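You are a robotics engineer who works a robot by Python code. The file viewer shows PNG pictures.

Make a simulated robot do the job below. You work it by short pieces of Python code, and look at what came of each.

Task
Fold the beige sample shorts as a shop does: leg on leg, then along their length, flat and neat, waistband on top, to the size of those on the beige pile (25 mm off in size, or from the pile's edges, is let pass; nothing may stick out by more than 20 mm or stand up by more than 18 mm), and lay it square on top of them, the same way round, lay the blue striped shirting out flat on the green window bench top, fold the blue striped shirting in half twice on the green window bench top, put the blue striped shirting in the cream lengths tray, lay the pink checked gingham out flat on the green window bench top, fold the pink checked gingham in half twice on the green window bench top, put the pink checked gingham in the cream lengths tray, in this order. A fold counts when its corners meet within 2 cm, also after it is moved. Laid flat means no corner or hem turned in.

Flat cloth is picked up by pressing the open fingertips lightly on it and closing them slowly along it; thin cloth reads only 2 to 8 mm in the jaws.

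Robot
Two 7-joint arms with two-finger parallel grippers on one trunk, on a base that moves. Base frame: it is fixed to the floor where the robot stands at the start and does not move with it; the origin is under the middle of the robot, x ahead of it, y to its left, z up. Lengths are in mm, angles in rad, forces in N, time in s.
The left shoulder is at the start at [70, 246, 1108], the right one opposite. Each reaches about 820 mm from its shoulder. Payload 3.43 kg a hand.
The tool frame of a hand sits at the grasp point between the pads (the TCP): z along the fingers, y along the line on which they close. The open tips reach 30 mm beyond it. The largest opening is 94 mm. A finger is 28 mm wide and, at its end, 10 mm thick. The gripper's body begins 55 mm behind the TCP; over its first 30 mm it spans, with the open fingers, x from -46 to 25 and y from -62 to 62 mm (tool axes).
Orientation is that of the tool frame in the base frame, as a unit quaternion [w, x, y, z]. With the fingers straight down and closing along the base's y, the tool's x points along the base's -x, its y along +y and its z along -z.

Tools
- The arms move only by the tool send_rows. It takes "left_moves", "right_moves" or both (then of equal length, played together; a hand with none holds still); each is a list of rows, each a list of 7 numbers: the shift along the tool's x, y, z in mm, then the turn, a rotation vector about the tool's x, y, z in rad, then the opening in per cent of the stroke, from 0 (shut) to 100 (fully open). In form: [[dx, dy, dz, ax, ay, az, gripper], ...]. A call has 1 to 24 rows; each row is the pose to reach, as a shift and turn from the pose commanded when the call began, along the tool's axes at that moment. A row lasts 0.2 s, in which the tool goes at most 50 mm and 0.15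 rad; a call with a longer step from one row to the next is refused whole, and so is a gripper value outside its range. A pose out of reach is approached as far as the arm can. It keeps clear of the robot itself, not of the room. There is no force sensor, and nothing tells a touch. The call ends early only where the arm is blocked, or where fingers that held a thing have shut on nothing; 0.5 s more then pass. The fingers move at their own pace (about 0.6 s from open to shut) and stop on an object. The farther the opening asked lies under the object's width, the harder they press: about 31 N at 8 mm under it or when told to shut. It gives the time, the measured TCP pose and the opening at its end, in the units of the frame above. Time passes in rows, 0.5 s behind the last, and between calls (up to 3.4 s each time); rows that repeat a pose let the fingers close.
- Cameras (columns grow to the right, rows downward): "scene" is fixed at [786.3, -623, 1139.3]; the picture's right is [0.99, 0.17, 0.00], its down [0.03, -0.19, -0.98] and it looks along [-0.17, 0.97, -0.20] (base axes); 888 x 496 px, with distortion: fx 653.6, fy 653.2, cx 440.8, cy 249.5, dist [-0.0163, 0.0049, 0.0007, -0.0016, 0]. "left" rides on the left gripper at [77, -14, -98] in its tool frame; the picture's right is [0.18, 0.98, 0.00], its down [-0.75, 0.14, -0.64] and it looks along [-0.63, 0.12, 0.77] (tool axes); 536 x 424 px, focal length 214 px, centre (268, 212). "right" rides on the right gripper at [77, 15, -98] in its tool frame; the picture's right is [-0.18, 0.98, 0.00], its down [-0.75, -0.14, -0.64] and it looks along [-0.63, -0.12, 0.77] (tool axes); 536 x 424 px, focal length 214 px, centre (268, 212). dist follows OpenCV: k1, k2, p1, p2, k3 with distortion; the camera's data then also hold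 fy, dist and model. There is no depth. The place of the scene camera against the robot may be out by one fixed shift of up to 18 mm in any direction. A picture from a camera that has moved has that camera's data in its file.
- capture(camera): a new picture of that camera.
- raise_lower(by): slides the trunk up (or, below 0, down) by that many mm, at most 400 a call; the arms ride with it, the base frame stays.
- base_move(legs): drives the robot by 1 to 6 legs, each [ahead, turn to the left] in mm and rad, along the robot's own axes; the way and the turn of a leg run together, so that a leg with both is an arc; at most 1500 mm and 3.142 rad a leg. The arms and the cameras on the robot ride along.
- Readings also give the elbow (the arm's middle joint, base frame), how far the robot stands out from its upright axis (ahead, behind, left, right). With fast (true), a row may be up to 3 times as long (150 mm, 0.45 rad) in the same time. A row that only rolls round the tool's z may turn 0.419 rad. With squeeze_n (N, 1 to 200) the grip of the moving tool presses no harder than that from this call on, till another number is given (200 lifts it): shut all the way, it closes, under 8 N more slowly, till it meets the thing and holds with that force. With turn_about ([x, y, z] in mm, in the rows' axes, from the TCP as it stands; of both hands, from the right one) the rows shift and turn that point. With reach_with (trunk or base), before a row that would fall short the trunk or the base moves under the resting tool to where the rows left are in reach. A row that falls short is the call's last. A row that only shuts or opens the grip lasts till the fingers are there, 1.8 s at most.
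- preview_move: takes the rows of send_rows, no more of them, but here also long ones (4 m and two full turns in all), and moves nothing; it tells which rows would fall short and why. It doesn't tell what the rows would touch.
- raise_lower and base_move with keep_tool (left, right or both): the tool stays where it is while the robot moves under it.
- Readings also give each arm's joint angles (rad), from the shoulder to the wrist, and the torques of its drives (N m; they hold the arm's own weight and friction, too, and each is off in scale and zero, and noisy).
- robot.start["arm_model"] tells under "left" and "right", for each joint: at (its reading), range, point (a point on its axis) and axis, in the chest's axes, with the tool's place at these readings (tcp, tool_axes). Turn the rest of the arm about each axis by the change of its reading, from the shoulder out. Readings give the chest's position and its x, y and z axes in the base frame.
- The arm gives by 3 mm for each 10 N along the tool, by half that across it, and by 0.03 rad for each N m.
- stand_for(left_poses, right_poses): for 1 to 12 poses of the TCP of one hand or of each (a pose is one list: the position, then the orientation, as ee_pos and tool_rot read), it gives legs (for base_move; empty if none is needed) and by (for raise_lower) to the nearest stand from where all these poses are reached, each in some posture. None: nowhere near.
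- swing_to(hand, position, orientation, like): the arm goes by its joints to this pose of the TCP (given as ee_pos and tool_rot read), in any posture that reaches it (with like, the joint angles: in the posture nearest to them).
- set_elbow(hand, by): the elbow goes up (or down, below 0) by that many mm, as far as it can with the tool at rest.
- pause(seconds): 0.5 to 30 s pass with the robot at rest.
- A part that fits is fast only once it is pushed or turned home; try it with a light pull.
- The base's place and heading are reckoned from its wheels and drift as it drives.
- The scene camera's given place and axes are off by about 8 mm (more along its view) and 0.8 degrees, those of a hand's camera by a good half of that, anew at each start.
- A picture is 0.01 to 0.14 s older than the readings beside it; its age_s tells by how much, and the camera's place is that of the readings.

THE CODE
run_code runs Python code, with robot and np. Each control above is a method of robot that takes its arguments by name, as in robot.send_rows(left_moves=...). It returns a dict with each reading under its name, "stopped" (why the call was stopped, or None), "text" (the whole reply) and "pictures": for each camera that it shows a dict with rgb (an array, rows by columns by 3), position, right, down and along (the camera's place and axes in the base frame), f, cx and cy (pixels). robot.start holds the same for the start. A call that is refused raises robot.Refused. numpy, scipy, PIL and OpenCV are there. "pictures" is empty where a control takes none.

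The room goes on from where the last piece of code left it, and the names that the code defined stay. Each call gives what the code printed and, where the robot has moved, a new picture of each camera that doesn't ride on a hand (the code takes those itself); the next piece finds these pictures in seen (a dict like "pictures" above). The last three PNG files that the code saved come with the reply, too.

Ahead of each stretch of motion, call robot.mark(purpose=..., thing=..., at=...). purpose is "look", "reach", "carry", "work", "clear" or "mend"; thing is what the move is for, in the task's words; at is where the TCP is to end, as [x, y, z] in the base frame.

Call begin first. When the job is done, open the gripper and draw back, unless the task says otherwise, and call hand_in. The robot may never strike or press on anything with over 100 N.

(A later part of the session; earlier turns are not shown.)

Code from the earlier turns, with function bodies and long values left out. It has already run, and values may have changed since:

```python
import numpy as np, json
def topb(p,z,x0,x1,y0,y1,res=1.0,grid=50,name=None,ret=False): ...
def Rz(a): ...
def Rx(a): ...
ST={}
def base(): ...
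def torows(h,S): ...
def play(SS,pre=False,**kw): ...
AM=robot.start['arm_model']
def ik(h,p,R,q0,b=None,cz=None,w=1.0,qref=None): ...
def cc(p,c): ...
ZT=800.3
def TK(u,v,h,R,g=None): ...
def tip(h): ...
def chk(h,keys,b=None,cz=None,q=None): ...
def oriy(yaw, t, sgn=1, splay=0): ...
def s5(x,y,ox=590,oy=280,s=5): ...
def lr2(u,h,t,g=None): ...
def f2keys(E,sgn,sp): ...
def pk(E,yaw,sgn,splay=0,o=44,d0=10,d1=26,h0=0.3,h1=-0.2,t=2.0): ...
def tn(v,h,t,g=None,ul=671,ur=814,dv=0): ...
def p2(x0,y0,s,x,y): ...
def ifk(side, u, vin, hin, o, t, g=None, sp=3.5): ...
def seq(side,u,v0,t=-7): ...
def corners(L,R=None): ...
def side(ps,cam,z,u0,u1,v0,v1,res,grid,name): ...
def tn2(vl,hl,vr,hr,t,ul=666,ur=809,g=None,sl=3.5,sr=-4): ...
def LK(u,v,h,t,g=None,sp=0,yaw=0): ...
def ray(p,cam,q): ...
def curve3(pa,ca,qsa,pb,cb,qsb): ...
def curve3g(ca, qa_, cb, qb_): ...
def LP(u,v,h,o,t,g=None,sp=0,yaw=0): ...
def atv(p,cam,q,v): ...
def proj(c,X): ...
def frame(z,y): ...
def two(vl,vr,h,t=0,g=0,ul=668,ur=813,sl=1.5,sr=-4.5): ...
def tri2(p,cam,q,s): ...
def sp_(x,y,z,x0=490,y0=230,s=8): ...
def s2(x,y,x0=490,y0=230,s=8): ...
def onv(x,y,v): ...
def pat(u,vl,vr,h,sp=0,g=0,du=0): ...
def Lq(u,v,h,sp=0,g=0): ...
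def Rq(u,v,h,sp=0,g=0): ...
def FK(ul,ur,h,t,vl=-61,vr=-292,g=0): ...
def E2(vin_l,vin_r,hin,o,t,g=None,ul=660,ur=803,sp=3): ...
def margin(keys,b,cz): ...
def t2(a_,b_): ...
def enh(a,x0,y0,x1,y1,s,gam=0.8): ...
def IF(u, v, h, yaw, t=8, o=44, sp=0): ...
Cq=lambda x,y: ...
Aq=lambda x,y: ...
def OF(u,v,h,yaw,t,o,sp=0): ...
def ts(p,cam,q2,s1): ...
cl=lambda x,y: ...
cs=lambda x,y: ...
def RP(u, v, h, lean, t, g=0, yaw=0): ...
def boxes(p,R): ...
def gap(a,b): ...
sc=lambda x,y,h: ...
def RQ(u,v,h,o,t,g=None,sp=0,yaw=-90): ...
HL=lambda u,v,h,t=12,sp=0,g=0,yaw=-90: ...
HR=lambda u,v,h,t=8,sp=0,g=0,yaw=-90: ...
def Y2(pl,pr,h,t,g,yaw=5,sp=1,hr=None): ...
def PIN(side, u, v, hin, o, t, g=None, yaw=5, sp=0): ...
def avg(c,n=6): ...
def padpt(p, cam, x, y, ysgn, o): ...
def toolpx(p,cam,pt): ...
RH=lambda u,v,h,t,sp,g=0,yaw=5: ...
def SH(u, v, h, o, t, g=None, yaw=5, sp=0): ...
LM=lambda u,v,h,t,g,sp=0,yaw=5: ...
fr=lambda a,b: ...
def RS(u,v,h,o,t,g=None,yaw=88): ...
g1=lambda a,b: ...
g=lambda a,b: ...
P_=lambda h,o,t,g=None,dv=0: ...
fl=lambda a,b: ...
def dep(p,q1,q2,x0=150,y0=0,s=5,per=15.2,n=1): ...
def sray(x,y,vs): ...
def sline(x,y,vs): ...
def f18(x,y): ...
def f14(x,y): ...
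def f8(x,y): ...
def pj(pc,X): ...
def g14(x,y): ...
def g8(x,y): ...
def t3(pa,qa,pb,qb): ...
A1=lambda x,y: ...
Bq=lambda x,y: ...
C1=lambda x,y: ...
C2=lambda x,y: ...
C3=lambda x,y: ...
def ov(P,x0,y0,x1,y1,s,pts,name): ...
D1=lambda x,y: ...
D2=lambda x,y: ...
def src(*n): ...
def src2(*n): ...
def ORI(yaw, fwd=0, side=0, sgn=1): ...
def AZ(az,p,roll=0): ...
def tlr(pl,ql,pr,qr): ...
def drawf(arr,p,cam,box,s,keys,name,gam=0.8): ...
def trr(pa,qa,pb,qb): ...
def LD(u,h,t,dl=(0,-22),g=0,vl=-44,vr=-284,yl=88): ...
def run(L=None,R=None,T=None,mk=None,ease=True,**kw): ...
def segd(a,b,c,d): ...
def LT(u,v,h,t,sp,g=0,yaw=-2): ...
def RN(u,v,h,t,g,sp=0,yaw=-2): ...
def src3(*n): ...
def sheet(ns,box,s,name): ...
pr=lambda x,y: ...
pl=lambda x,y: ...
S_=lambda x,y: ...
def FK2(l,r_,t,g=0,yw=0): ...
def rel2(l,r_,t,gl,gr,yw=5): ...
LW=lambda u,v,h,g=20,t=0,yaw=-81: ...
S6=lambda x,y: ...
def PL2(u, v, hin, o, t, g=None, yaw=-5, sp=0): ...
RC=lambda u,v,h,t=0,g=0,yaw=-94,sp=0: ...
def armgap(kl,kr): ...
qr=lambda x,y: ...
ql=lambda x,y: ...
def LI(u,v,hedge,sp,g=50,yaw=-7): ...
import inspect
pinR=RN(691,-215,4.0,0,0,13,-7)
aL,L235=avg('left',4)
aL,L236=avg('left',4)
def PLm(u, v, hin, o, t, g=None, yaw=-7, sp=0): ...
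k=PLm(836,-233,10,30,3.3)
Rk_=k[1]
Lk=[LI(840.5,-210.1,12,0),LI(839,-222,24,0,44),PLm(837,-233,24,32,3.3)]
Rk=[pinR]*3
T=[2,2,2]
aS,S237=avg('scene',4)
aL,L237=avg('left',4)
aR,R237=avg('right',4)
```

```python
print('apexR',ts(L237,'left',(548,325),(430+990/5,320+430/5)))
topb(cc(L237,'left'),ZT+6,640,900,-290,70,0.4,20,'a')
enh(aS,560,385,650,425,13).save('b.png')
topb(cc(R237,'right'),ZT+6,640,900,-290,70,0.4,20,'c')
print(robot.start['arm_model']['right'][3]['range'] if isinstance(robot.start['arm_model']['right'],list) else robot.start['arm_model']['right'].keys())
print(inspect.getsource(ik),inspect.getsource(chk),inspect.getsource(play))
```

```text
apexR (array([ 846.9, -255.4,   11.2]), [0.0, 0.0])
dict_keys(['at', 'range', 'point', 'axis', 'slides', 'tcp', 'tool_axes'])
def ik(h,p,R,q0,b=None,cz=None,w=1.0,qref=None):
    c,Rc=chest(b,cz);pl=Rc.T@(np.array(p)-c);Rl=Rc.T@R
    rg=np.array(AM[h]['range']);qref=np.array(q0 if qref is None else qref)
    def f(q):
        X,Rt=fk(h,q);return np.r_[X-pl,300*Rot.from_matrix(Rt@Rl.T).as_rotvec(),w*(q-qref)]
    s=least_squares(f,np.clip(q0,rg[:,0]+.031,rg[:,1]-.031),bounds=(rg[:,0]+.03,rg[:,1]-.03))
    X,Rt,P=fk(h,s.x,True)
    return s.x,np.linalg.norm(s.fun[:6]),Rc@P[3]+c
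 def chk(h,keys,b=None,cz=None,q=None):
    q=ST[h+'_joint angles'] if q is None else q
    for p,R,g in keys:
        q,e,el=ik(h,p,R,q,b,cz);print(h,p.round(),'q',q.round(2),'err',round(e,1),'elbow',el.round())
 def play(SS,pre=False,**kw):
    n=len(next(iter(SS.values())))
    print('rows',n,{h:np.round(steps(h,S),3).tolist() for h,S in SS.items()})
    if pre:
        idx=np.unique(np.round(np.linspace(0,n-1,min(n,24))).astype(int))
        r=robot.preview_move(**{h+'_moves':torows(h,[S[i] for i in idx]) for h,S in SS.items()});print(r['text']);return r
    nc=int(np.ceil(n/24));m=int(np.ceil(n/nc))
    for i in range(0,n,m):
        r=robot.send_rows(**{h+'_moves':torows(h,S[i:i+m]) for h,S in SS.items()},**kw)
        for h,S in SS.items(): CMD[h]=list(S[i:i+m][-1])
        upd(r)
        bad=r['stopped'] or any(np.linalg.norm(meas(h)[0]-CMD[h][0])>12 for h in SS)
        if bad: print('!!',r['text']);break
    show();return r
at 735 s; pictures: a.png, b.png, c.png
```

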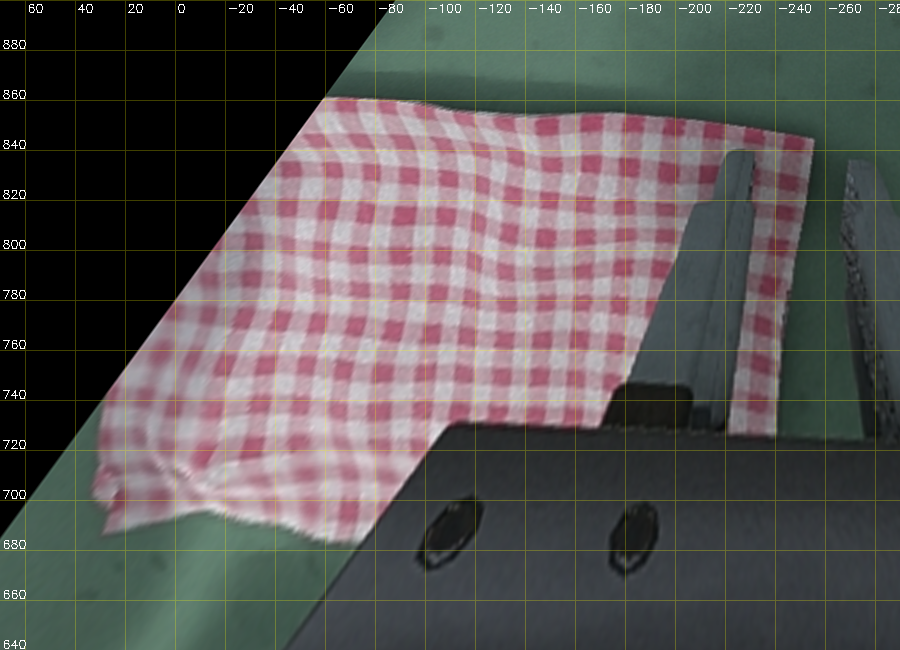

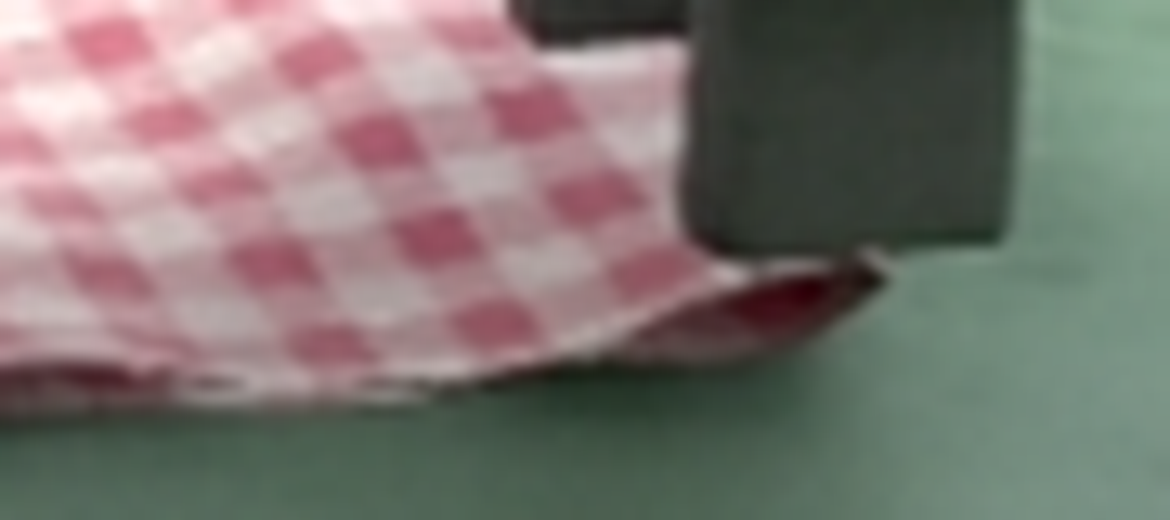

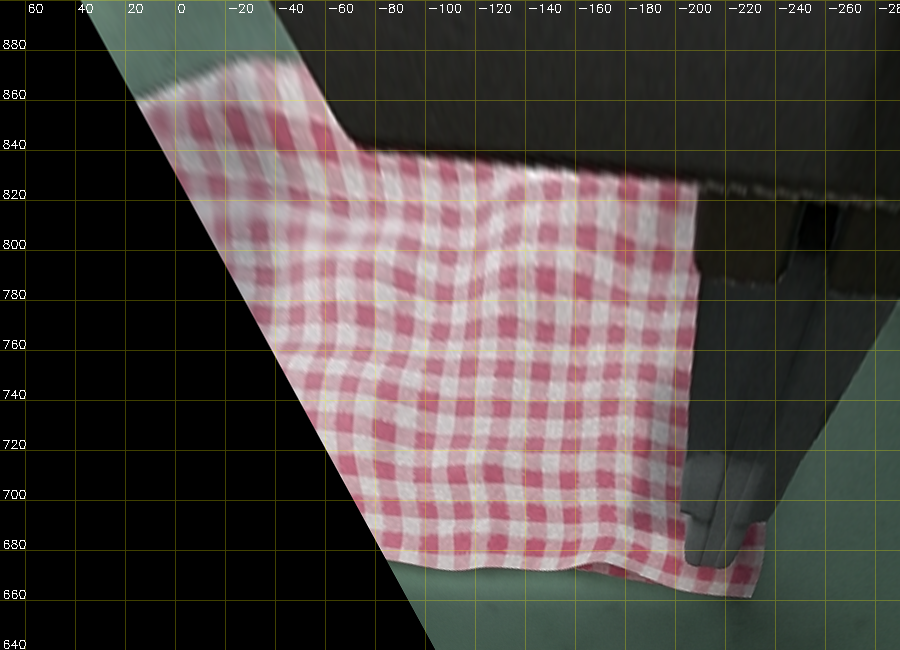

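```python
def RSH(u,v,h,o,t,g=None,yaw=-7,sp=0):
    # right hand near: outer (-v) pad's foot at (u,v,h); t>0 leans the hand toward -v
    y=Rz(yaw)@Rx(t)@np.array([0,1.,0]);m=np.array([u,v,h])+o/2*y
    return TK(*m,oriy(yaw,t,1,sp),o if g is None else g)
print(np.array(AM['right']['range']).round(2).tolist());print(np.array(AM['left']['range']).round(2).tolist())
PLn=(835,-236.5)
Lk=[PLm(*PLn,1.5,30,3.3),LT(835,-233,24,-5,10,0,-7),LT(835,-231,30,-5,10,0,-7),LT(835,-231,30,-5,10,0,-7),LT(835,-231,30,-5,10,0,-7),LT(838,-210,47,-5,7,0,-7),LT(845,-125,112,-8,1,0,-7),LT(851,-65,91,-19,1,0,-7),LT(853,-10,20,-28,1,0,-7)]
Rk=[RN(690,-225,25,15,30,8,-7),RSH(752,-262,8.5,48,45),RSH(763,-225,8.6,44,45,sp=5),RSH(712,-219,8.2,44,45,sp=2),RSH(676,-214.5,8.2,40,44),RN(680,-195,38,24,0,0,-7),RN(688,-105,112,-8,0,1,-7),RN(694,-45,91,-19,0,1,-7),RN(698,12,14,-28,0,1,-7)]
chk('left',Lk);chk('right',Rk)
print([gap(a,b) for a,b in zip(Lk,Rk)],[armgap(a,b) for a,b in zip(Lk,Rk)])
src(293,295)
```

```text
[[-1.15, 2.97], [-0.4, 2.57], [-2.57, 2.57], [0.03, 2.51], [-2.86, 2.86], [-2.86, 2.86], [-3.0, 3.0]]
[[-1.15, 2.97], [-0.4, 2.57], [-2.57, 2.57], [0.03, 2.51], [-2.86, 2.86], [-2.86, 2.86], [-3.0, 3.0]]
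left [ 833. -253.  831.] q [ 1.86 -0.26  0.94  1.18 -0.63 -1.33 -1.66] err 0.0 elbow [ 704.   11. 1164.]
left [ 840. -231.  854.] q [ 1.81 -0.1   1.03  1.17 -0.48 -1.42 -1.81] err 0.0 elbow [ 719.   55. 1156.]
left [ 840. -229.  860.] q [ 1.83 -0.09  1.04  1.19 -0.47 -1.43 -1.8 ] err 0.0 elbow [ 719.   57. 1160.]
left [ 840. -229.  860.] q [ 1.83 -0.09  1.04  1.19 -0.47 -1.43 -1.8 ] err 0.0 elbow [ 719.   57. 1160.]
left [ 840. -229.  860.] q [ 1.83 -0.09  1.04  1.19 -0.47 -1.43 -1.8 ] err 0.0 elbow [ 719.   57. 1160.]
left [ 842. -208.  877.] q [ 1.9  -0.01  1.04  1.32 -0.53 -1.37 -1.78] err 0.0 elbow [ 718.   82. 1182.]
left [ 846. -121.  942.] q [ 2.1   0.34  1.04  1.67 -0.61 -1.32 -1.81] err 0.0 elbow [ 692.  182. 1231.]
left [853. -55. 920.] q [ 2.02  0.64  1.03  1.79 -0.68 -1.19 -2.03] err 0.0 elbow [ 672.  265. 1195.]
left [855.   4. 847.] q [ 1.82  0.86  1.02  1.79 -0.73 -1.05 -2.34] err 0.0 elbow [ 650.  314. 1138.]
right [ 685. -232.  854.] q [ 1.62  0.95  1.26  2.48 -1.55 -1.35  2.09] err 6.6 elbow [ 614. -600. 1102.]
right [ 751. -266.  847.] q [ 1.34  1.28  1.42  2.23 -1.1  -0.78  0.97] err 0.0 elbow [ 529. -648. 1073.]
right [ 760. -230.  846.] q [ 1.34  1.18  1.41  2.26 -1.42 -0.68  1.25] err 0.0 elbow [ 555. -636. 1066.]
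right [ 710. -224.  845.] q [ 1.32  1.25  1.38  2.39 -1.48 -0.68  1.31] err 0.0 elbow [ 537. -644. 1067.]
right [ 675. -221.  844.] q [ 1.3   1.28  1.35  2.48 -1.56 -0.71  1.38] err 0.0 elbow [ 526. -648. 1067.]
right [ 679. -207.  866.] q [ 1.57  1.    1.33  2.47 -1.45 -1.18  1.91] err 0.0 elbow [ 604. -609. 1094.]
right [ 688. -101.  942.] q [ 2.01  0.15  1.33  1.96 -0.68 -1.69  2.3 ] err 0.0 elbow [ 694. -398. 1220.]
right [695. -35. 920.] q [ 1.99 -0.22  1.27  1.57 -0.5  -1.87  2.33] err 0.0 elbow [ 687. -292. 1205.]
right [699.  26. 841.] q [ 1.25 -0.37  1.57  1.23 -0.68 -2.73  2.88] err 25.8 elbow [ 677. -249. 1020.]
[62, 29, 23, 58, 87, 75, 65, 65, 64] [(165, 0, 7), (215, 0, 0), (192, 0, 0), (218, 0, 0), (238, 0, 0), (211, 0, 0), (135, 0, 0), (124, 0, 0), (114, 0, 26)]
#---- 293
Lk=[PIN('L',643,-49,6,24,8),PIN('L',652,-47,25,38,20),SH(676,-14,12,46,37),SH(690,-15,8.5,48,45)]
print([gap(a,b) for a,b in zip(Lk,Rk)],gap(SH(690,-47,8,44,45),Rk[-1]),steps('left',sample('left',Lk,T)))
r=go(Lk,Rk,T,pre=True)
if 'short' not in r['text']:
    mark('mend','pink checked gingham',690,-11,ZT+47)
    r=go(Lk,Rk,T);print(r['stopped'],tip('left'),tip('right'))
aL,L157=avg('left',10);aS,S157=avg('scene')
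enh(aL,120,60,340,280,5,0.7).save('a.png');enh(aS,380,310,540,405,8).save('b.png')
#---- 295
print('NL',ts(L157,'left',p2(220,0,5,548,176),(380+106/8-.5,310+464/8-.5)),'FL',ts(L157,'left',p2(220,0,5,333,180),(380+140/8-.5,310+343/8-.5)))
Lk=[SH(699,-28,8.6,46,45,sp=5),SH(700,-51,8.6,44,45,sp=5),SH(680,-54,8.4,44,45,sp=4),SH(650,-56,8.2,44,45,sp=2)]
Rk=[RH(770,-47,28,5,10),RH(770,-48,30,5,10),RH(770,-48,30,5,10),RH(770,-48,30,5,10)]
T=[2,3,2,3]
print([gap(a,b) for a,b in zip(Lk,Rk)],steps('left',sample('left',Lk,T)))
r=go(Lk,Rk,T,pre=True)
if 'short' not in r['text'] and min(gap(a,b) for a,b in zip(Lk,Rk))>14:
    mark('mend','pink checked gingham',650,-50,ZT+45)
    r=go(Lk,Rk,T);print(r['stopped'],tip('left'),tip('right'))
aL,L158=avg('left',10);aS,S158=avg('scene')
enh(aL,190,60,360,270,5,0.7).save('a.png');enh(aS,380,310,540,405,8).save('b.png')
at 735 s; pictures: none, as the robot has not moved
```

```python
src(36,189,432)
def sim(Lk,Rk,bs,ql=None,qr=None,cz=None,v=True):
    ql=ST['left_joint angles'] if ql is None else ql;qr=ST['right_joint angles'] if qr is None else qr
    out=[]
    for a,b,bb in zip(Lk,Rk,bs):
        ql,e1,el=ik('left',*a[:2],ql,bb,cz);qr,e2,er=ik('right',*b[:2],qr,bb,cz)
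        wl=a[0]-190*a[1][:,2];wr=b[0]-190*b[1][:,2]
        g=min(segd(el,wl,er,wr),segd(el,wl,wr,b[0]),segd(er,wr,wl,a[0]))
        out.append((g,e1,e2))
        if v: print('b',np.round(bb),'gap',gap(a,b),'arm',round(g),'L',ql.round(2),round(e1),'R',qr.round(2),round(e2))
    return ql,qr,out
b0=base()
for hd in(15,22,30):
    b1=np.r_[b0[:2],hd];print(hd)
    Lk2=Lk[:7]+[Lk[6]]+Lk[7:];Rk2=Rk[:7]+[Rk[6]]+Rk[7:]
    ql,qr,o=sim(Lk2[:7],Rk2[:7],[b0]*7,v=False)
    sim(Lk2[7:],Rk2[7:],[b1]*3,ql,qr)
```

```text
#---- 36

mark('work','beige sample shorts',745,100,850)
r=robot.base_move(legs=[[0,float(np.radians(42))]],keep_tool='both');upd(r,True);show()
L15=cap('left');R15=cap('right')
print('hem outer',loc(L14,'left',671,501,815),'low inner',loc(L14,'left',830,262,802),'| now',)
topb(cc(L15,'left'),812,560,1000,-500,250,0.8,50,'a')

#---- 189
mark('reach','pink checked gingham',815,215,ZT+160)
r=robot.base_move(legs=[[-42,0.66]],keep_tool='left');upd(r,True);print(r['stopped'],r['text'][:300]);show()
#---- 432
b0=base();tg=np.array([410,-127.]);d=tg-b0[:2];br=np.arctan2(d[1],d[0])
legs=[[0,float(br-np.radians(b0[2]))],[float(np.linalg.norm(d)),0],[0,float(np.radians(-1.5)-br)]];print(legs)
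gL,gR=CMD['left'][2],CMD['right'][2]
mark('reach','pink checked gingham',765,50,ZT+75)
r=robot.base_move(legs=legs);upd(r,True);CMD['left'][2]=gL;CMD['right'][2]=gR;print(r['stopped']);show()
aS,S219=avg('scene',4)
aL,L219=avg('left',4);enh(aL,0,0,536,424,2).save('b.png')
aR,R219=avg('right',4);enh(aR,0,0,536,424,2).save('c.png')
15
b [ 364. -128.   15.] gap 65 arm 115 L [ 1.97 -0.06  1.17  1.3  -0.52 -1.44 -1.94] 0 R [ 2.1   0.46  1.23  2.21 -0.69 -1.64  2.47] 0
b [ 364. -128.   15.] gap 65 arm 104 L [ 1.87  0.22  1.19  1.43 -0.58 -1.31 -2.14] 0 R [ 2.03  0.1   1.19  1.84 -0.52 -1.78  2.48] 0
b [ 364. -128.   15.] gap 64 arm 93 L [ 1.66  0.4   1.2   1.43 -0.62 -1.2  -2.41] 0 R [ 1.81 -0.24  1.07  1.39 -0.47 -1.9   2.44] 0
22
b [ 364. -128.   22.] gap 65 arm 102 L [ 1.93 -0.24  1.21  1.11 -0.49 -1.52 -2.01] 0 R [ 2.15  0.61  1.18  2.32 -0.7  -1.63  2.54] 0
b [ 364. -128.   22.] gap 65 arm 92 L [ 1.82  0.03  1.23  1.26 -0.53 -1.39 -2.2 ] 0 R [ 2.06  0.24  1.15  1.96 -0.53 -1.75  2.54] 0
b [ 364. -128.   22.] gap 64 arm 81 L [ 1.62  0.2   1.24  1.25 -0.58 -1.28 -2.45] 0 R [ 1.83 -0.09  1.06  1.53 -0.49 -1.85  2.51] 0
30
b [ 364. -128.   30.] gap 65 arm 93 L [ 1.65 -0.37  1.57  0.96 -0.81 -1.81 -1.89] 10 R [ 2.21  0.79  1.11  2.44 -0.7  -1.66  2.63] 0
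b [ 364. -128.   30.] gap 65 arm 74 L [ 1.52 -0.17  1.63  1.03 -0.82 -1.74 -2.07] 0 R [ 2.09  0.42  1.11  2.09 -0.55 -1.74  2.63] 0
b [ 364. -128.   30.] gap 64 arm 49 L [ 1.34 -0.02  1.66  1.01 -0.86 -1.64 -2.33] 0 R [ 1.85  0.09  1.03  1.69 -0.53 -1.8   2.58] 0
at 735 s; pictures: none, as the robot has not moved
```

```python
def prev(Lk,Rk):
    kw={}
    if Lk: kw['left_moves']=torows('left',[(a[0],a[1],a[2] if a[2] is not None else 0.) for a in Lk])
    if Rk: kw['right_moves']=torows('right',[(a[0],a[1],a[2] if a[2] is not None else 0.) for a in Rk])
    r=robot.preview_move(**kw);print(r['text']);return r
for sp,tl in((8,24),(10,20),(12,24)):
    Lk=[PLm(*PLn,1.5,30,3.3),LT(835,-233,24,-5,10,0,-7),LT(835,-231,30,-5,10,0,-7),LT(835,-231,30,-5,10,0,-7),LT(835,-231,30,-5,10,0,-7),LT(838,-210,47,-5,sp,0,-7),LT(845,-125,112,-8,sp,0,-7),LT(851,-65,91,-16,sp,0,-7),LT(853,-10,20,-tl,sp,0,-7)]
    Rk=[RN(700,-222,25,12,30,4,-7),RSH(752,-262,8.5,48,45),RSH(763,-225,8.6,44,45,sp=5),RSH(712,-219,8.2,44,45,sp=2),RSH(676,-214.5,8.2,40,44),RN(680,-195,38,24,0,2,-7),RN(688,-105,112,-8,0,sp,-7),RN(694,-45,91,-16,0,sp,-7),RN(698,12,14,-tl,0,sp,-7)]
    print(sp,tl);ql,qr,o=sim(Lk[:5],Rk[:5],[b0]*5,v=False);sim(Lk[5:],Rk[5:],[b0]*4,ql,qr);prev(Lk,Rk)
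```

```text
8 24
b [ 364. -128.   -1.] gap 80 arm 220 L [ 1.89 -0.01  1.04  1.3  -0.51 -1.4  -1.79] 0 R [ 1.56  1.    1.34  2.48 -1.5  -1.19  1.95] 2
b [ 364. -128.   -1.] gap 88 arm 171 L [ 2.04  0.3   1.06  1.54 -0.46 -1.46 -1.85] 0 R [ 2.05  0.13  1.33  2.02 -0.78 -1.68  2.39] 0
b [ 364. -128.   -1.] gap 88 arm 158 L [ 1.98  0.56  1.05  1.66 -0.53 -1.37 -2.03] 0 R [ 2.01 -0.2   1.29  1.67 -0.65 -1.8   2.38] 0
b [ 364. -128.   -1.] gap 87 arm 146 L [ 1.81  0.76  1.03  1.67 -0.61 -1.24 -2.3 ] 0 R [ 1.22 -0.37  1.57  1.3  -0.83 -2.71  2.88] 15
right hand would fall short: row 9 (row 9: the arm would meet the robot's body; short by 17.0 mm and 0.017 rad; no clear posture reaches the last pose from here; it does with the tool turned by [0.122, 0.227, -0.052] rad about the base axes; with reach_with the robot looks for a place from which the rows are in reach)
10 20
b [ 364. -128.   -1.] gap 84 arm 224 L [ 1.87 -0.02  1.04  1.26 -0.46 -1.44 -1.8 ] 0 R [ 1.56  1.    1.34  2.48 -1.5  -1.19  1.95] 2
b [ 364. -128.   -1.] gap 95 arm 180 L [ 2.02  0.29  1.06  1.51 -0.42 -1.51 -1.86] 0 R [ 2.07  0.11  1.33  2.03 -0.8  -1.68  2.41] 0
b [ 364. -128.   -1.] gap 95 arm 167 L [ 1.97  0.54  1.06  1.62 -0.49 -1.42 -2.03] 0 R [ 2.03 -0.21  1.29  1.69 -0.67 -1.8   2.4 ] 0
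b [ 364. -128.   -1.] gap 93 arm 158 L [ 1.83  0.7   1.02  1.64 -0.6  -1.3  -2.24] 0 R [ 1.23 -0.37  1.57  1.33 -0.94 -2.62  2.82] 3
every row is in reach
12 24
b [ 364. -128.   -1.] gap 87 arm 229 L [ 1.86 -0.03  1.05  1.22 -0.42 -1.49 -1.81] 0 R [ 1.56  1.    1.34  2.48 -1.5  -1.19  1.95] 2
b [ 364. -128.   -1.] gap 102 arm 189 L [ 2.01  0.28  1.07  1.47 -0.38 -1.55 -1.86] 0 R [ 2.08  0.1   1.32  2.05 -0.83 -1.67  2.44] 0
b [ 364. -128.   -1.] gap 102 arm 174 L [ 1.95  0.53  1.07  1.59 -0.45 -1.47 -2.04] 0 R [ 2.04 -0.22  1.29  1.71 -0.69 -1.79  2.42] 0
b [ 364. -128.   -1.] gap 100 arm 161 L [ 1.78  0.72  1.06  1.6  -0.53 -1.34 -2.3 ] 0 R [ 1.19 -0.37  1.57  1.34 -0.83 -2.8   2.96] 15
right hand would fall short: row 9 (row 9: the arm would meet the robot's body; short by 19.0 mm and 0.035 rad; no clear posture reaches the last pose from here; it does with the tool turned by [0.122, 0.227, -0.035] rad about the base axes; with reach_with the robot looks for a place from which the rows are in reach)
at 735 s; pictures: scene
```

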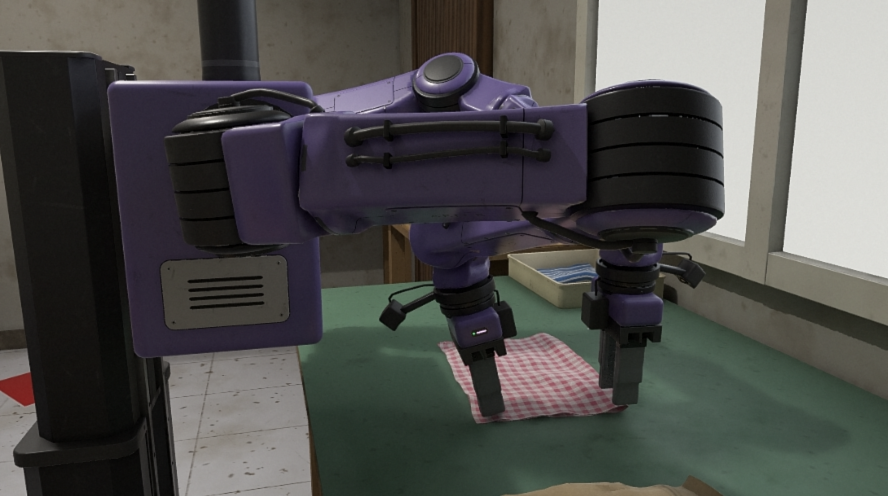

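```python
sp,tl=10,26
Lk=[PLm(*PLn,1.5,30,3.3),LT(835,-231,30,-5,10,0,-7),LT(835,-231,30,-5,10,0,-7),LT(838,-210,47,-5,sp,0,-7),LT(845,-125,112,-8,sp,0,-7),LT(851,-65,91,-16,sp,0,-7),LT(853,-10,20,-tl,sp,0,-7)]
Rk=[RSH(752,-262,12,48,40),RSH(763,-225,8.6,44,45,sp=5),RSH(676,-214.5,8.2,40,44),RN(680,-195,38,24,0,2,-7),RN(688,-105,112,-8,0,sp,-7),RN(694,-45,91,-16,0,sp,-7),RN(698,12,14,-tl,0,sp,-7)]
def evalb(b,cz):
    ql=ST['left_joint angles'];qr=ST['right_joint angles'];QL=[];QR=[];G=[];E=[]
    for a,c in zip(Lk,Rk):
        ql,e1,el=ik('left',*a[:2],ql,b,cz);qr,e2,er=ik('right',*c[:2],qr,b,cz)
        wl=a[0]-190*a[1][:,2];wr=c[0]-190*c[1][:,2]
        G.append(min(segd(el,wl,er,wr),segd(el,wl,wr,c[0]),segd(er,wr,wl,a[0])));E.append(max(e1,e2));QL.append(ql);QR.append(qr)
    QL=np.array(QL);QR=np.array(QR)
    return 'arm %d err %.0f  Lq2 %.2f Lq4 %.2f  Rq2 %.2f Rq4 %.2f Rq7 %.2f'%(min(G),max(E),QL[:,1].min(),QL[:,3].min(),QR[:,1].min(),QR[:,3].max(),QR[:,6].max())
for du in(0,-25):
  for hd in(-1.3,5):
    for cz in(1101,1160,1220):
        print(du,hd,cz,evalb([b0[0]+du,b0[1],hd],cz))
```

```text
0 -1.3 1101 arm 140 err 21  Lq2 -0.26 Lq4 1.18  Rq2 -0.37 Rq4 2.48 Rq7 2.97
0 -1.3 1160 arm 140 err 21  Lq2 -0.31 Lq4 1.10  Rq2 -0.37 Rq4 2.42 Rq7 2.82
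0 -1.3 1220 arm 140 err 24  Lq2 -0.36 Lq4 0.96  Rq2 -0.37 Rq4 2.31 Rq7 2.57
0 5 1101 arm 136 err 26  Lq2 -0.37 Lq4 1.00  Rq2 -0.37 Rq4 2.48 Rq7 2.66
0 5 1160 arm 134 err 7  Lq2 -0.37 Lq4 0.91  Rq2 -0.37 Rq4 2.48 Rq7 2.65
0 5 1220 arm 103 err 1  Lq2 -0.37 Lq4 0.75  Rq2 -0.37 Rq4 2.39 Rq7 2.61
-25 -1.3 1101 arm 140 err 22  Lq2 -0.28 Lq4 1.04  Rq2 -0.37 Rq4 2.41 Rq7 2.82
-25 -1.3 1160 arm 140 err 23  Lq2 -0.33 Lq4 0.96  Rq2 -0.37 Rq4 2.34 Rq7 2.67
-25 -1.3 1220 arm 140 err 27  Lq2 -0.37 Lq4 0.80  Rq2 -0.37 Rq4 2.24 Rq7 2.47
-25 5 1101 arm 114 err 7  Lq2 -0.37 Lq4 0.81  Rq2 -0.37 Rq4 2.48 Rq7 2.56
-25 5 1160 arm 94 err 3  Lq2 -0.37 Lq4 0.72  Rq2 -0.37 Rq4 2.44 Rq7 2.56
-25 5 1220 arm 103 err 13  Lq2 -0.37 Lq4 0.54  Rq2 -0.37 Rq4 2.32 Rq7 2.53
at 735 s; pictures: none, as the robot has not moved
```

```python
sp,tl=11,28
Lk=[LT(838,-210,47,-5,sp,0,-7),LT(845,-125,112,-8,sp,0,-7),LT(851,-65,91,-16,sp,0,-7),LT(853,-10,20,-tl,sp,0,-7)][1:]
Rk=[RN(680,-195,38,24,0,2,-7),RN(688,-105,112,-8,0,sp,-7),RN(694,-45,91,-16,0,sp,-7),RN(698,12,14,-tl,0,sp,-7)][1:]
def arc(b,a,th):
    h=np.radians(b[2]);t=np.radians(th);c=a*(np.sinc(t/2/np.pi))
    return np.array([b[0]+c*np.cos(h+t/2),b[1]+c*np.sin(h+t/2),b[2]+th])
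for a in(0,30,60):
    for th in(8,11,14):
        b=arc(b0,a,th);print(a,th,b.round(),evalb(b,1101),'|',evalb(b,1150))
```

```text
0 8 [ 364. -128.    7.] arm 138 err 0  Lq2 0.07 Lq4 1.29  Rq2 -0.37 Rq4 2.15 Rq7 2.68 | arm 145 err 0  Lq2 0.06 Lq4 1.29  Rq2 -0.37 Rq4 2.15 Rq7 2.68
0 11 [ 364. -128.   10.] arm 131 err 0  Lq2 -0.01 Lq4 1.21  Rq2 -0.37 Rq4 2.20 Rq7 2.63 | arm 137 err 0  Lq2 -0.02 Lq4 1.21  Rq2 -0.37 Rq4 2.20 Rq7 2.66
0 14 [ 364. -128.   13.] arm 123 err 0  Lq2 -0.09 Lq4 1.12  Rq2 -0.31 Rq4 2.24 Rq7 2.66 | arm 129 err 0  Lq2 -0.11 Lq4 1.12  Rq2 -0.32 Rq4 2.24 Rq7 2.70
30 8 [ 394. -127.    7.] arm 152 err 0  Lq2 0.12 Lq4 1.44  Rq2 -0.37 Rq4 2.22 Rq7 2.82 | arm 159 err 0  Lq2 0.10 Lq4 1.44  Rq2 -0.37 Rq4 2.22 Rq7 2.81
30 11 [ 394. -126.   10.] arm 147 err 0  Lq2 0.04 Lq4 1.37  Rq2 -0.37 Rq4 2.26 Rq7 2.71 | arm 153 err 0  Lq2 0.03 Lq4 1.37  Rq2 -0.37 Rq4 2.26 Rq7 2.75
30 14 [ 394. -125.   13.] arm 140 err 0  Lq2 -0.04 Lq4 1.29  Rq2 -0.33 Rq4 2.30 Rq7 2.74 | arm 146 err 0  Lq2 -0.05 Lq4 1.29  Rq2 -0.35 Rq4 2.30 Rq7 2.78
60 8 [ 424. -126.    7.] arm 165 err 2  Lq2 0.16 Lq4 1.58  Rq2 -0.37 Rq4 2.27 Rq7 2.97 | arm 172 err 0  Lq2 0.14 Lq4 1.58  Rq2 -0.37 Rq4 2.27 Rq7 2.97
60 11 [ 424. -124.   10.] arm 160 err 0  Lq2 0.08 Lq4 1.51  Rq2 -0.37 Rq4 2.31 Rq7 2.79 | arm 167 err 0  Lq2 0.06 Lq4 1.51  Rq2 -0.37 Rq4 2.31 Rq7 2.84
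60 14 [ 424. -123.   13.] arm 155 err 0  Lq2 0.01 Lq4 1.44  Rq2 -0.36 Rq4 2.35 Rq7 2.82 | arm 161 err 0  Lq2 -0.01 Lq4 1.44  Rq2 -0.37 Rq4 2.35 Rq7 2.87
at 735 s; pictures: none, as the robot has not moved
```

```python
PLn=(835.5,-236.5)
Lk=[PLm(835.8,-236,6,30,3.3),PLm(*PLn,1.5,30,3.3),PLm(*PLn,1.5,24,4.2),PLm(*PLn,1.5,18,5.4),PLm(*PLn,1.5,13,5.4)]
Rk=[pinR]*5
T=[2,2,2,2,2]
r=run(L=Lk,R=Rk,T=T,mk='reach',ease=False)
print(tip('left'),tip('right'))
aS,S238=avg('scene',4);aL,L238=avg('left',6)
enh(aS,560,370,660,430,12).save('a.png');enh(aL,190,120,350,270,7).save('b.png')
```

```text
rows 10 {'left': [9.043, 0.01], 'right': [0.0, 0.0]}
every row is in reach
rows 10 {'left': [9.043, 0.01], 'right': [0.0, 0.0]}
t 737.4 stopped None base [ 364.4 -128.4   -1.3] chest z 1101.8
left [ 833.1 -245.8  831.8] err [-1.3 -0.1  0.7] rot err [ 0.1 -0.3  0. ] open 11.3 q [1.89, -0.26, 0.92, 1.2, -0.62, -1.35, -1.64] elbow [ 704.    9. 1170.]
right [ 683.  -214.2  834.3] err [-1.3 -0.   0.8] rot err [-0.1  0.2  0.1] open 0.0 q [1.68, 0.61, 1.18, 2.4, -1.48, -1.63, 2.44] elbow [ 677. -528. 1119.]
[ 833.5 -243.     1.6] [ 689.6 -215.     4.7]
at 737 s; pictures: scene, a.png, b.png
```

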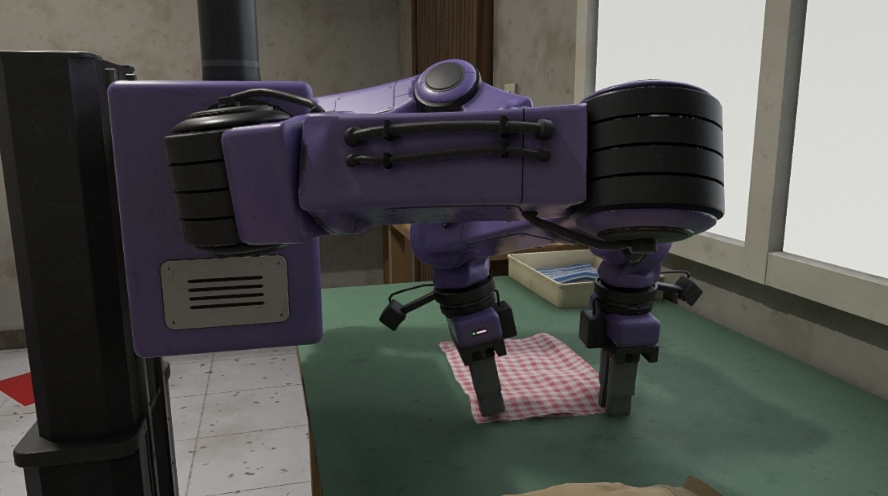

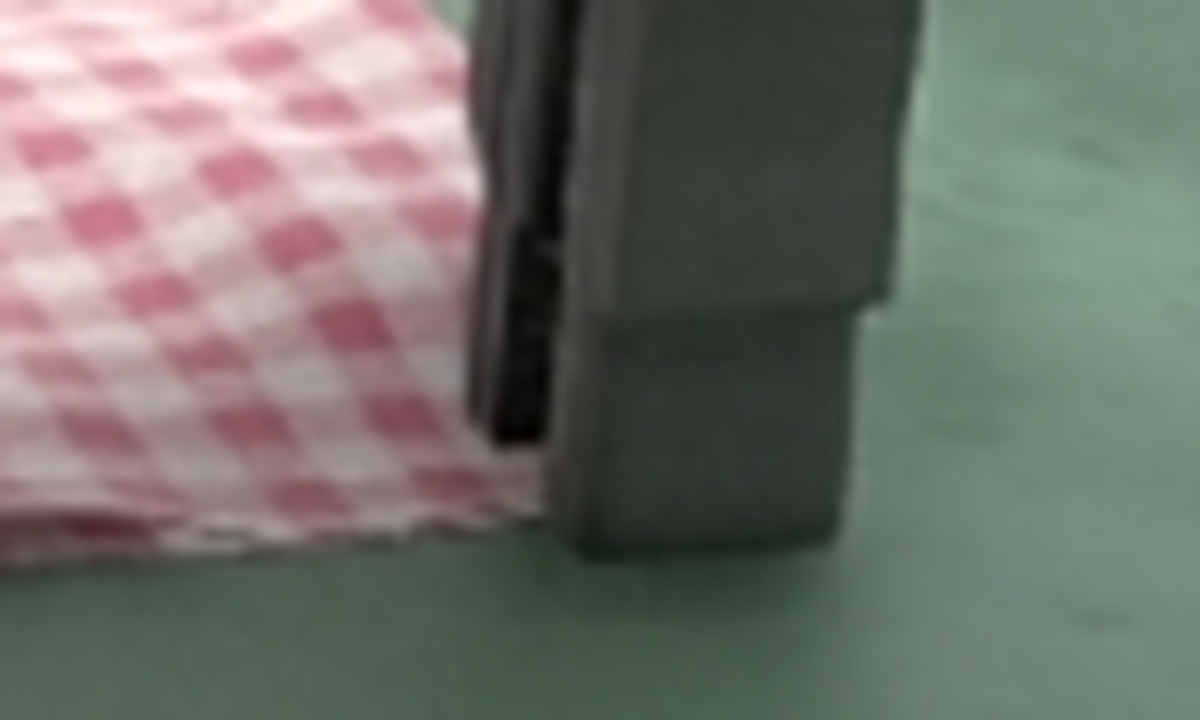

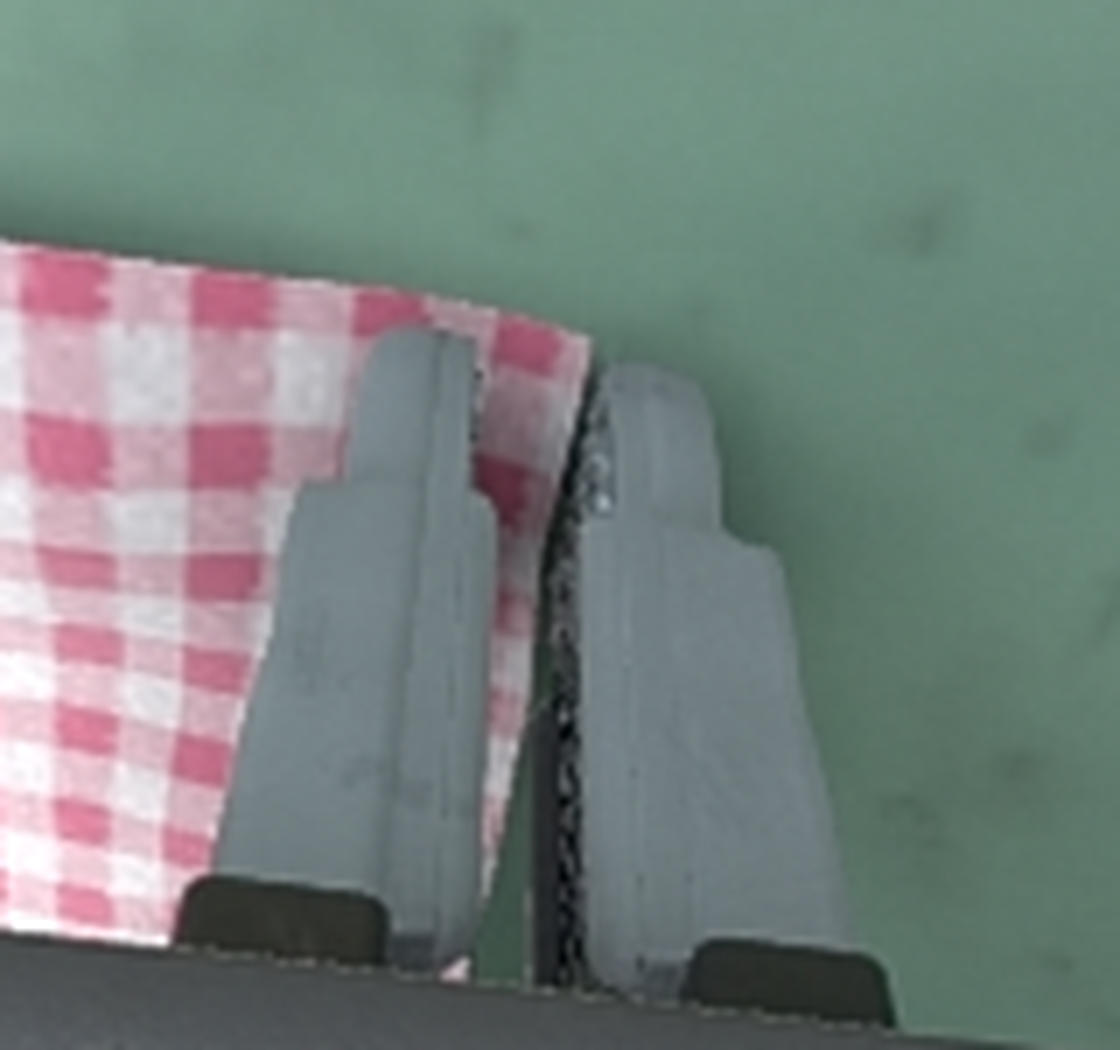

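```python
topb(cc(L238,'left'),ZT+3,790,870,-280,-180,0.1,10,'a')
topb(cc(L236,'left'),ZT+3,790,870,-280,-180,0.1,10,'b')
aR,R238=avg('right',4);enh(aR,200,100,460,280,4).save('c.png')
```

```text
at 737 s; pictures: a.png, b.png, c.png
```

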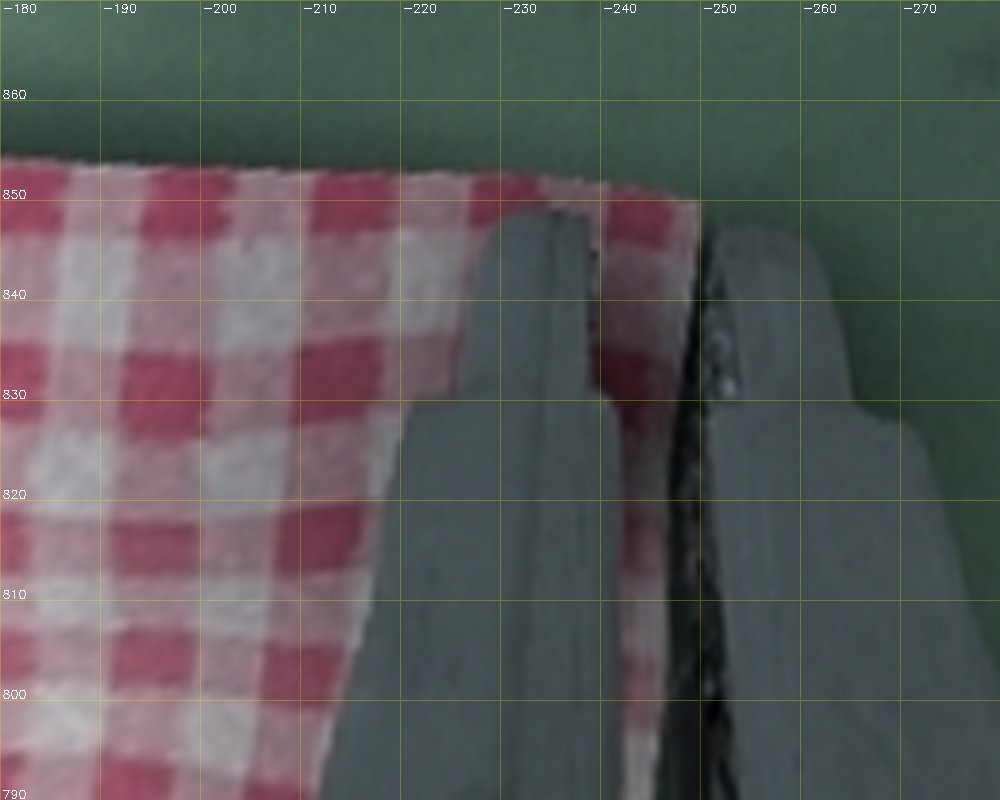

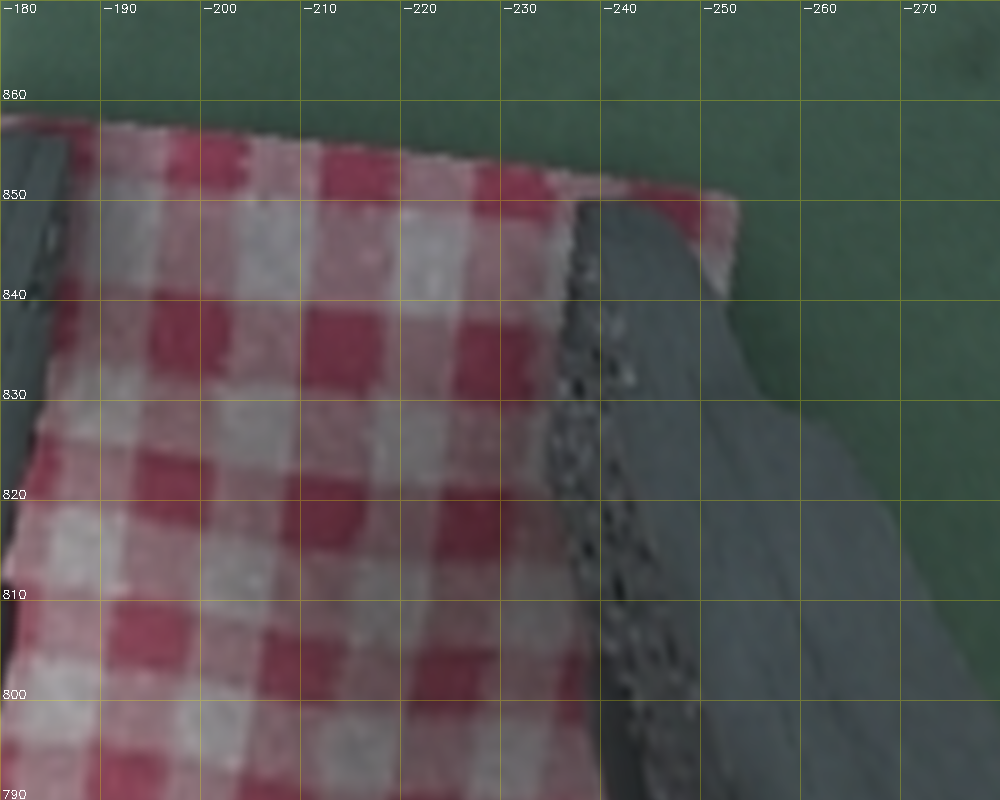

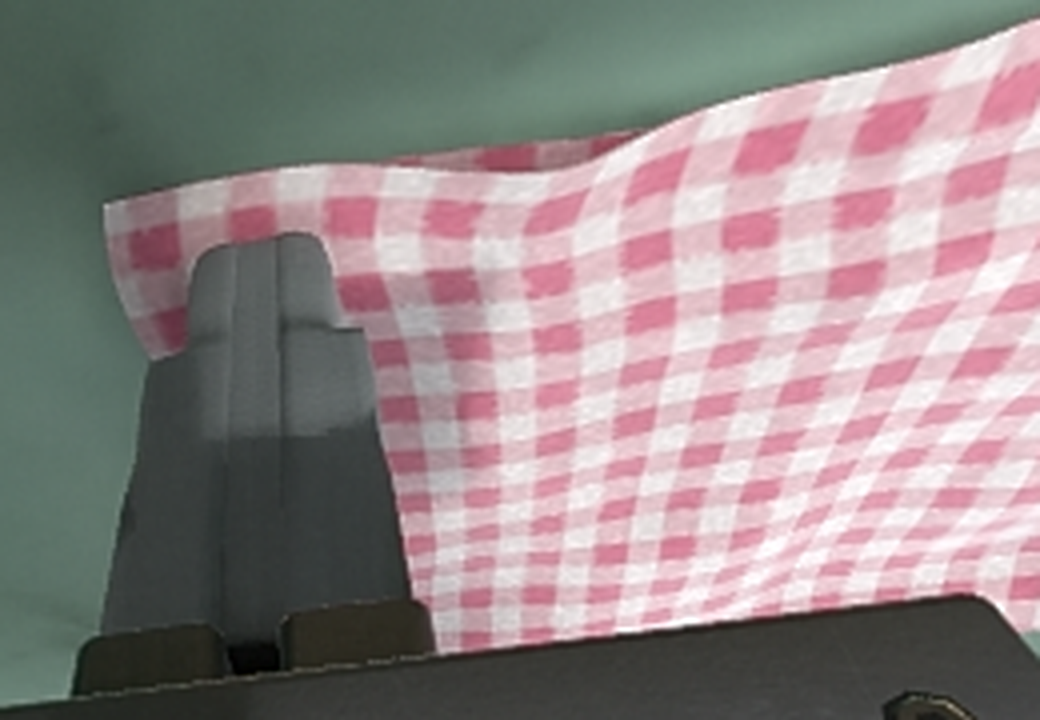

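```python
Lk=[PLm(*PLn,1.3,3,5.4,g=0),PLm(*PLn,1.3,3,5.4,g=0)]
r=run(L=Lk,R=[pinR]*2,T=[2,2],mk='reach',ease=False)
print(tip('left'),tip('right'))
aS,S239=avg('scene',4);aL,L239=avg('left',6)
enh(aS,560,370,660,430,12).save('a.png');enh(aL,190,120,350,270,7).save('b.png')
```

```text
rows 4 {'left': [2.493, 0.0], 'right': [0.0, 0.0]}
every row is in reach
rows 4 {'left': [2.493, 0.0], 'right': [0.0, 0.0]}
t 738.6 stopped None base [ 364.4 -128.4   -1.3] chest z 1101.7
left [ 833.6 -241.6  834.4] err [-1.4 -0.8  3.1] rot err [0.2 0.  0.2] open 5.7 q [1.88, -0.24, 0.94, 1.21, -0.63, -1.37, -1.63] elbow [ 707.   16. 1169.]
right [ 682.7 -214.3  834.4] err [-1.6 -0.1  0.9] rot err [-0.1  0.2  0.1] open 0.0 q [1.68, 0.61, 1.18, 2.4, -1.48, -1.63, 2.44] elbow [ 677. -528. 1118.]
[ 833.9 -238.7    4.2] [ 689.3 -215.1    4.8]
at 739 s; pictures: scene, a.png, b.png
```

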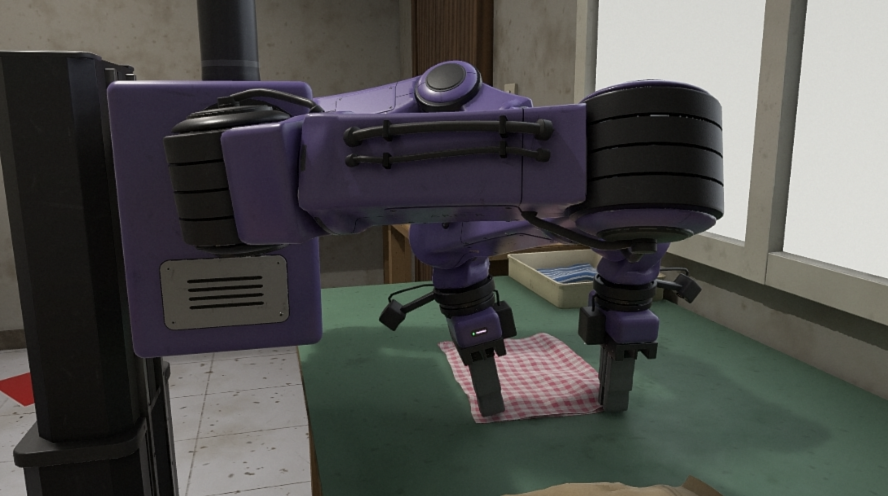

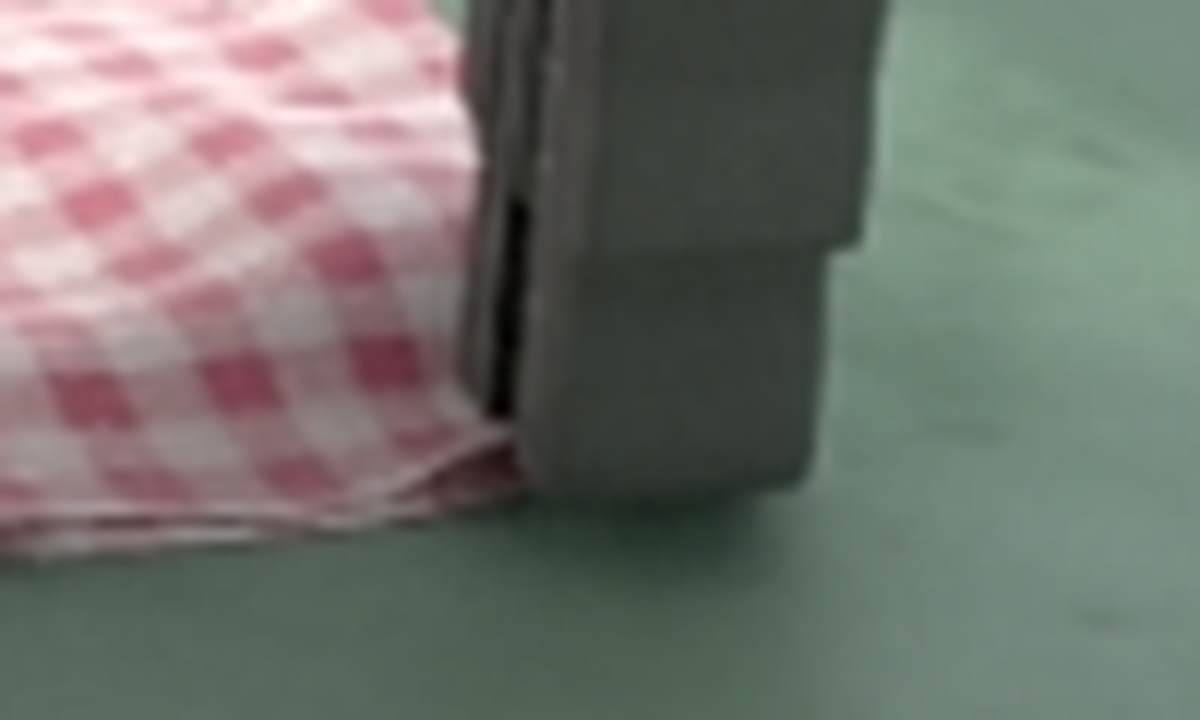

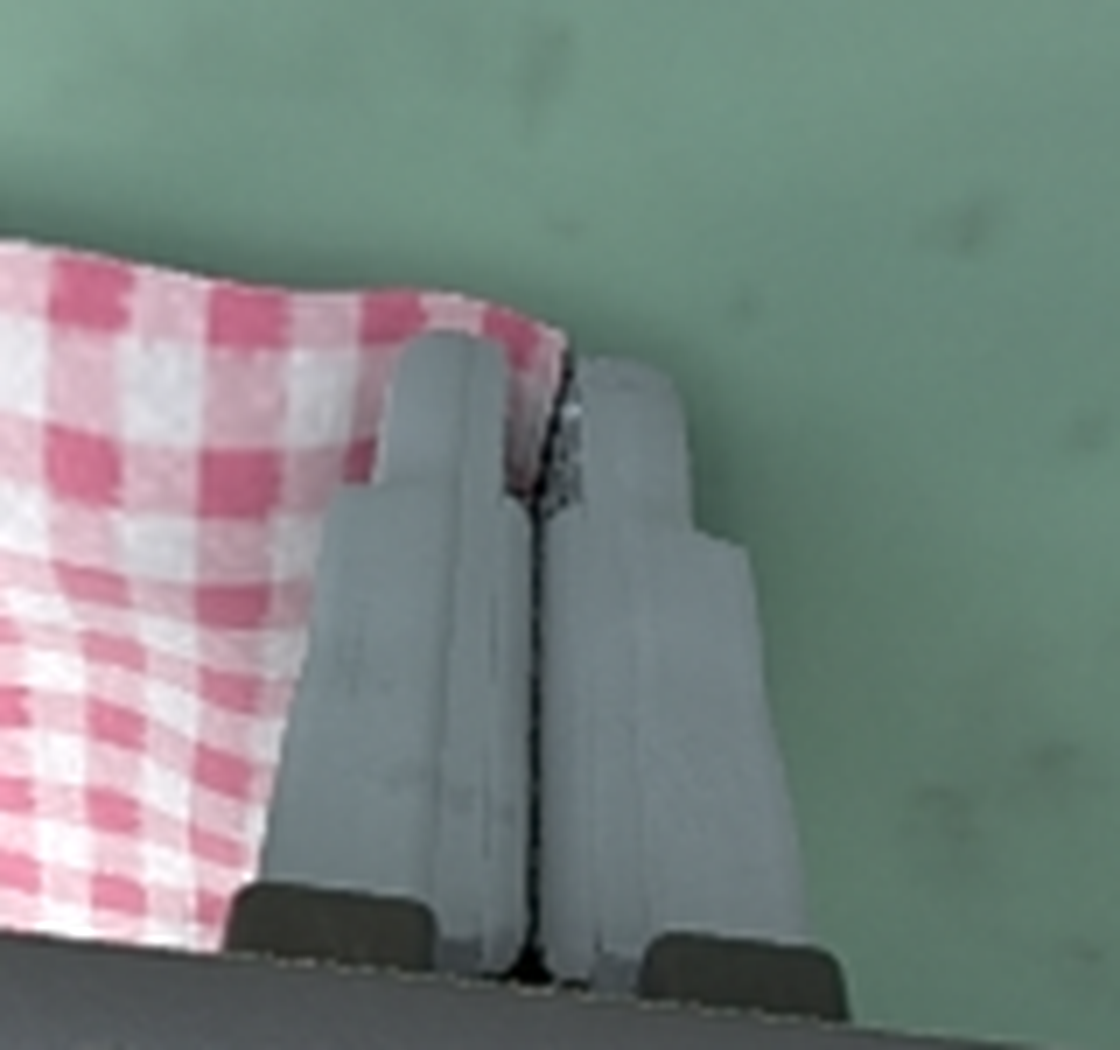

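```python
Lk=[PLm(835.5,-236.5,5,3,4,g=0),LT(835,-237,9,0,3,0,-7),LT(835,-236,16,-4,8,0,-7)]
r=run(L=Lk,R=[pinR]*3,T=[2,2,3],mk='work',ease=False)
print(tip('left'),tip('right'))
aS,S240=avg('scene',4);aL,L240=avg('left',6)
enh(aS,540,360,660,435,10).save('a.png');enh(aL,190,120,350,270,7).save('b.png')
```

```text
rows 7 {'left': [2.626, 0.044], 'right': [0.0, 0.0]}
every row is in reach
rows 7 {'left': [2.626, 0.044], 'right': [0.0, 0.0]}
t 740.4 stopped None base [ 364.4 -128.4   -1.3] chest z 1101.7
left [ 838.5 -234.3  846.3] err [-0.9  0.2  0.4] rot err [ 0.   0.  -0.1] open 2.2 q [1.82, -0.11, 1.02, 1.21, -0.53, -1.38, -1.78] elbow [ 720.   52. 1157.]
right [ 683.  -214.1  834.3] err [-1.3  0.1  0.8] rot err [-0.1  0.2  0.1] open 0.0 q [1.68, 0.61, 1.18, 2.4, -1.48, -1.63, 2.44] elbow [ 677. -528. 1119.]
[ 834.1 -235.8   16.4] [ 689.6 -215.     4.7]
at 740 s; pictures: scene, a.png, b.png
```

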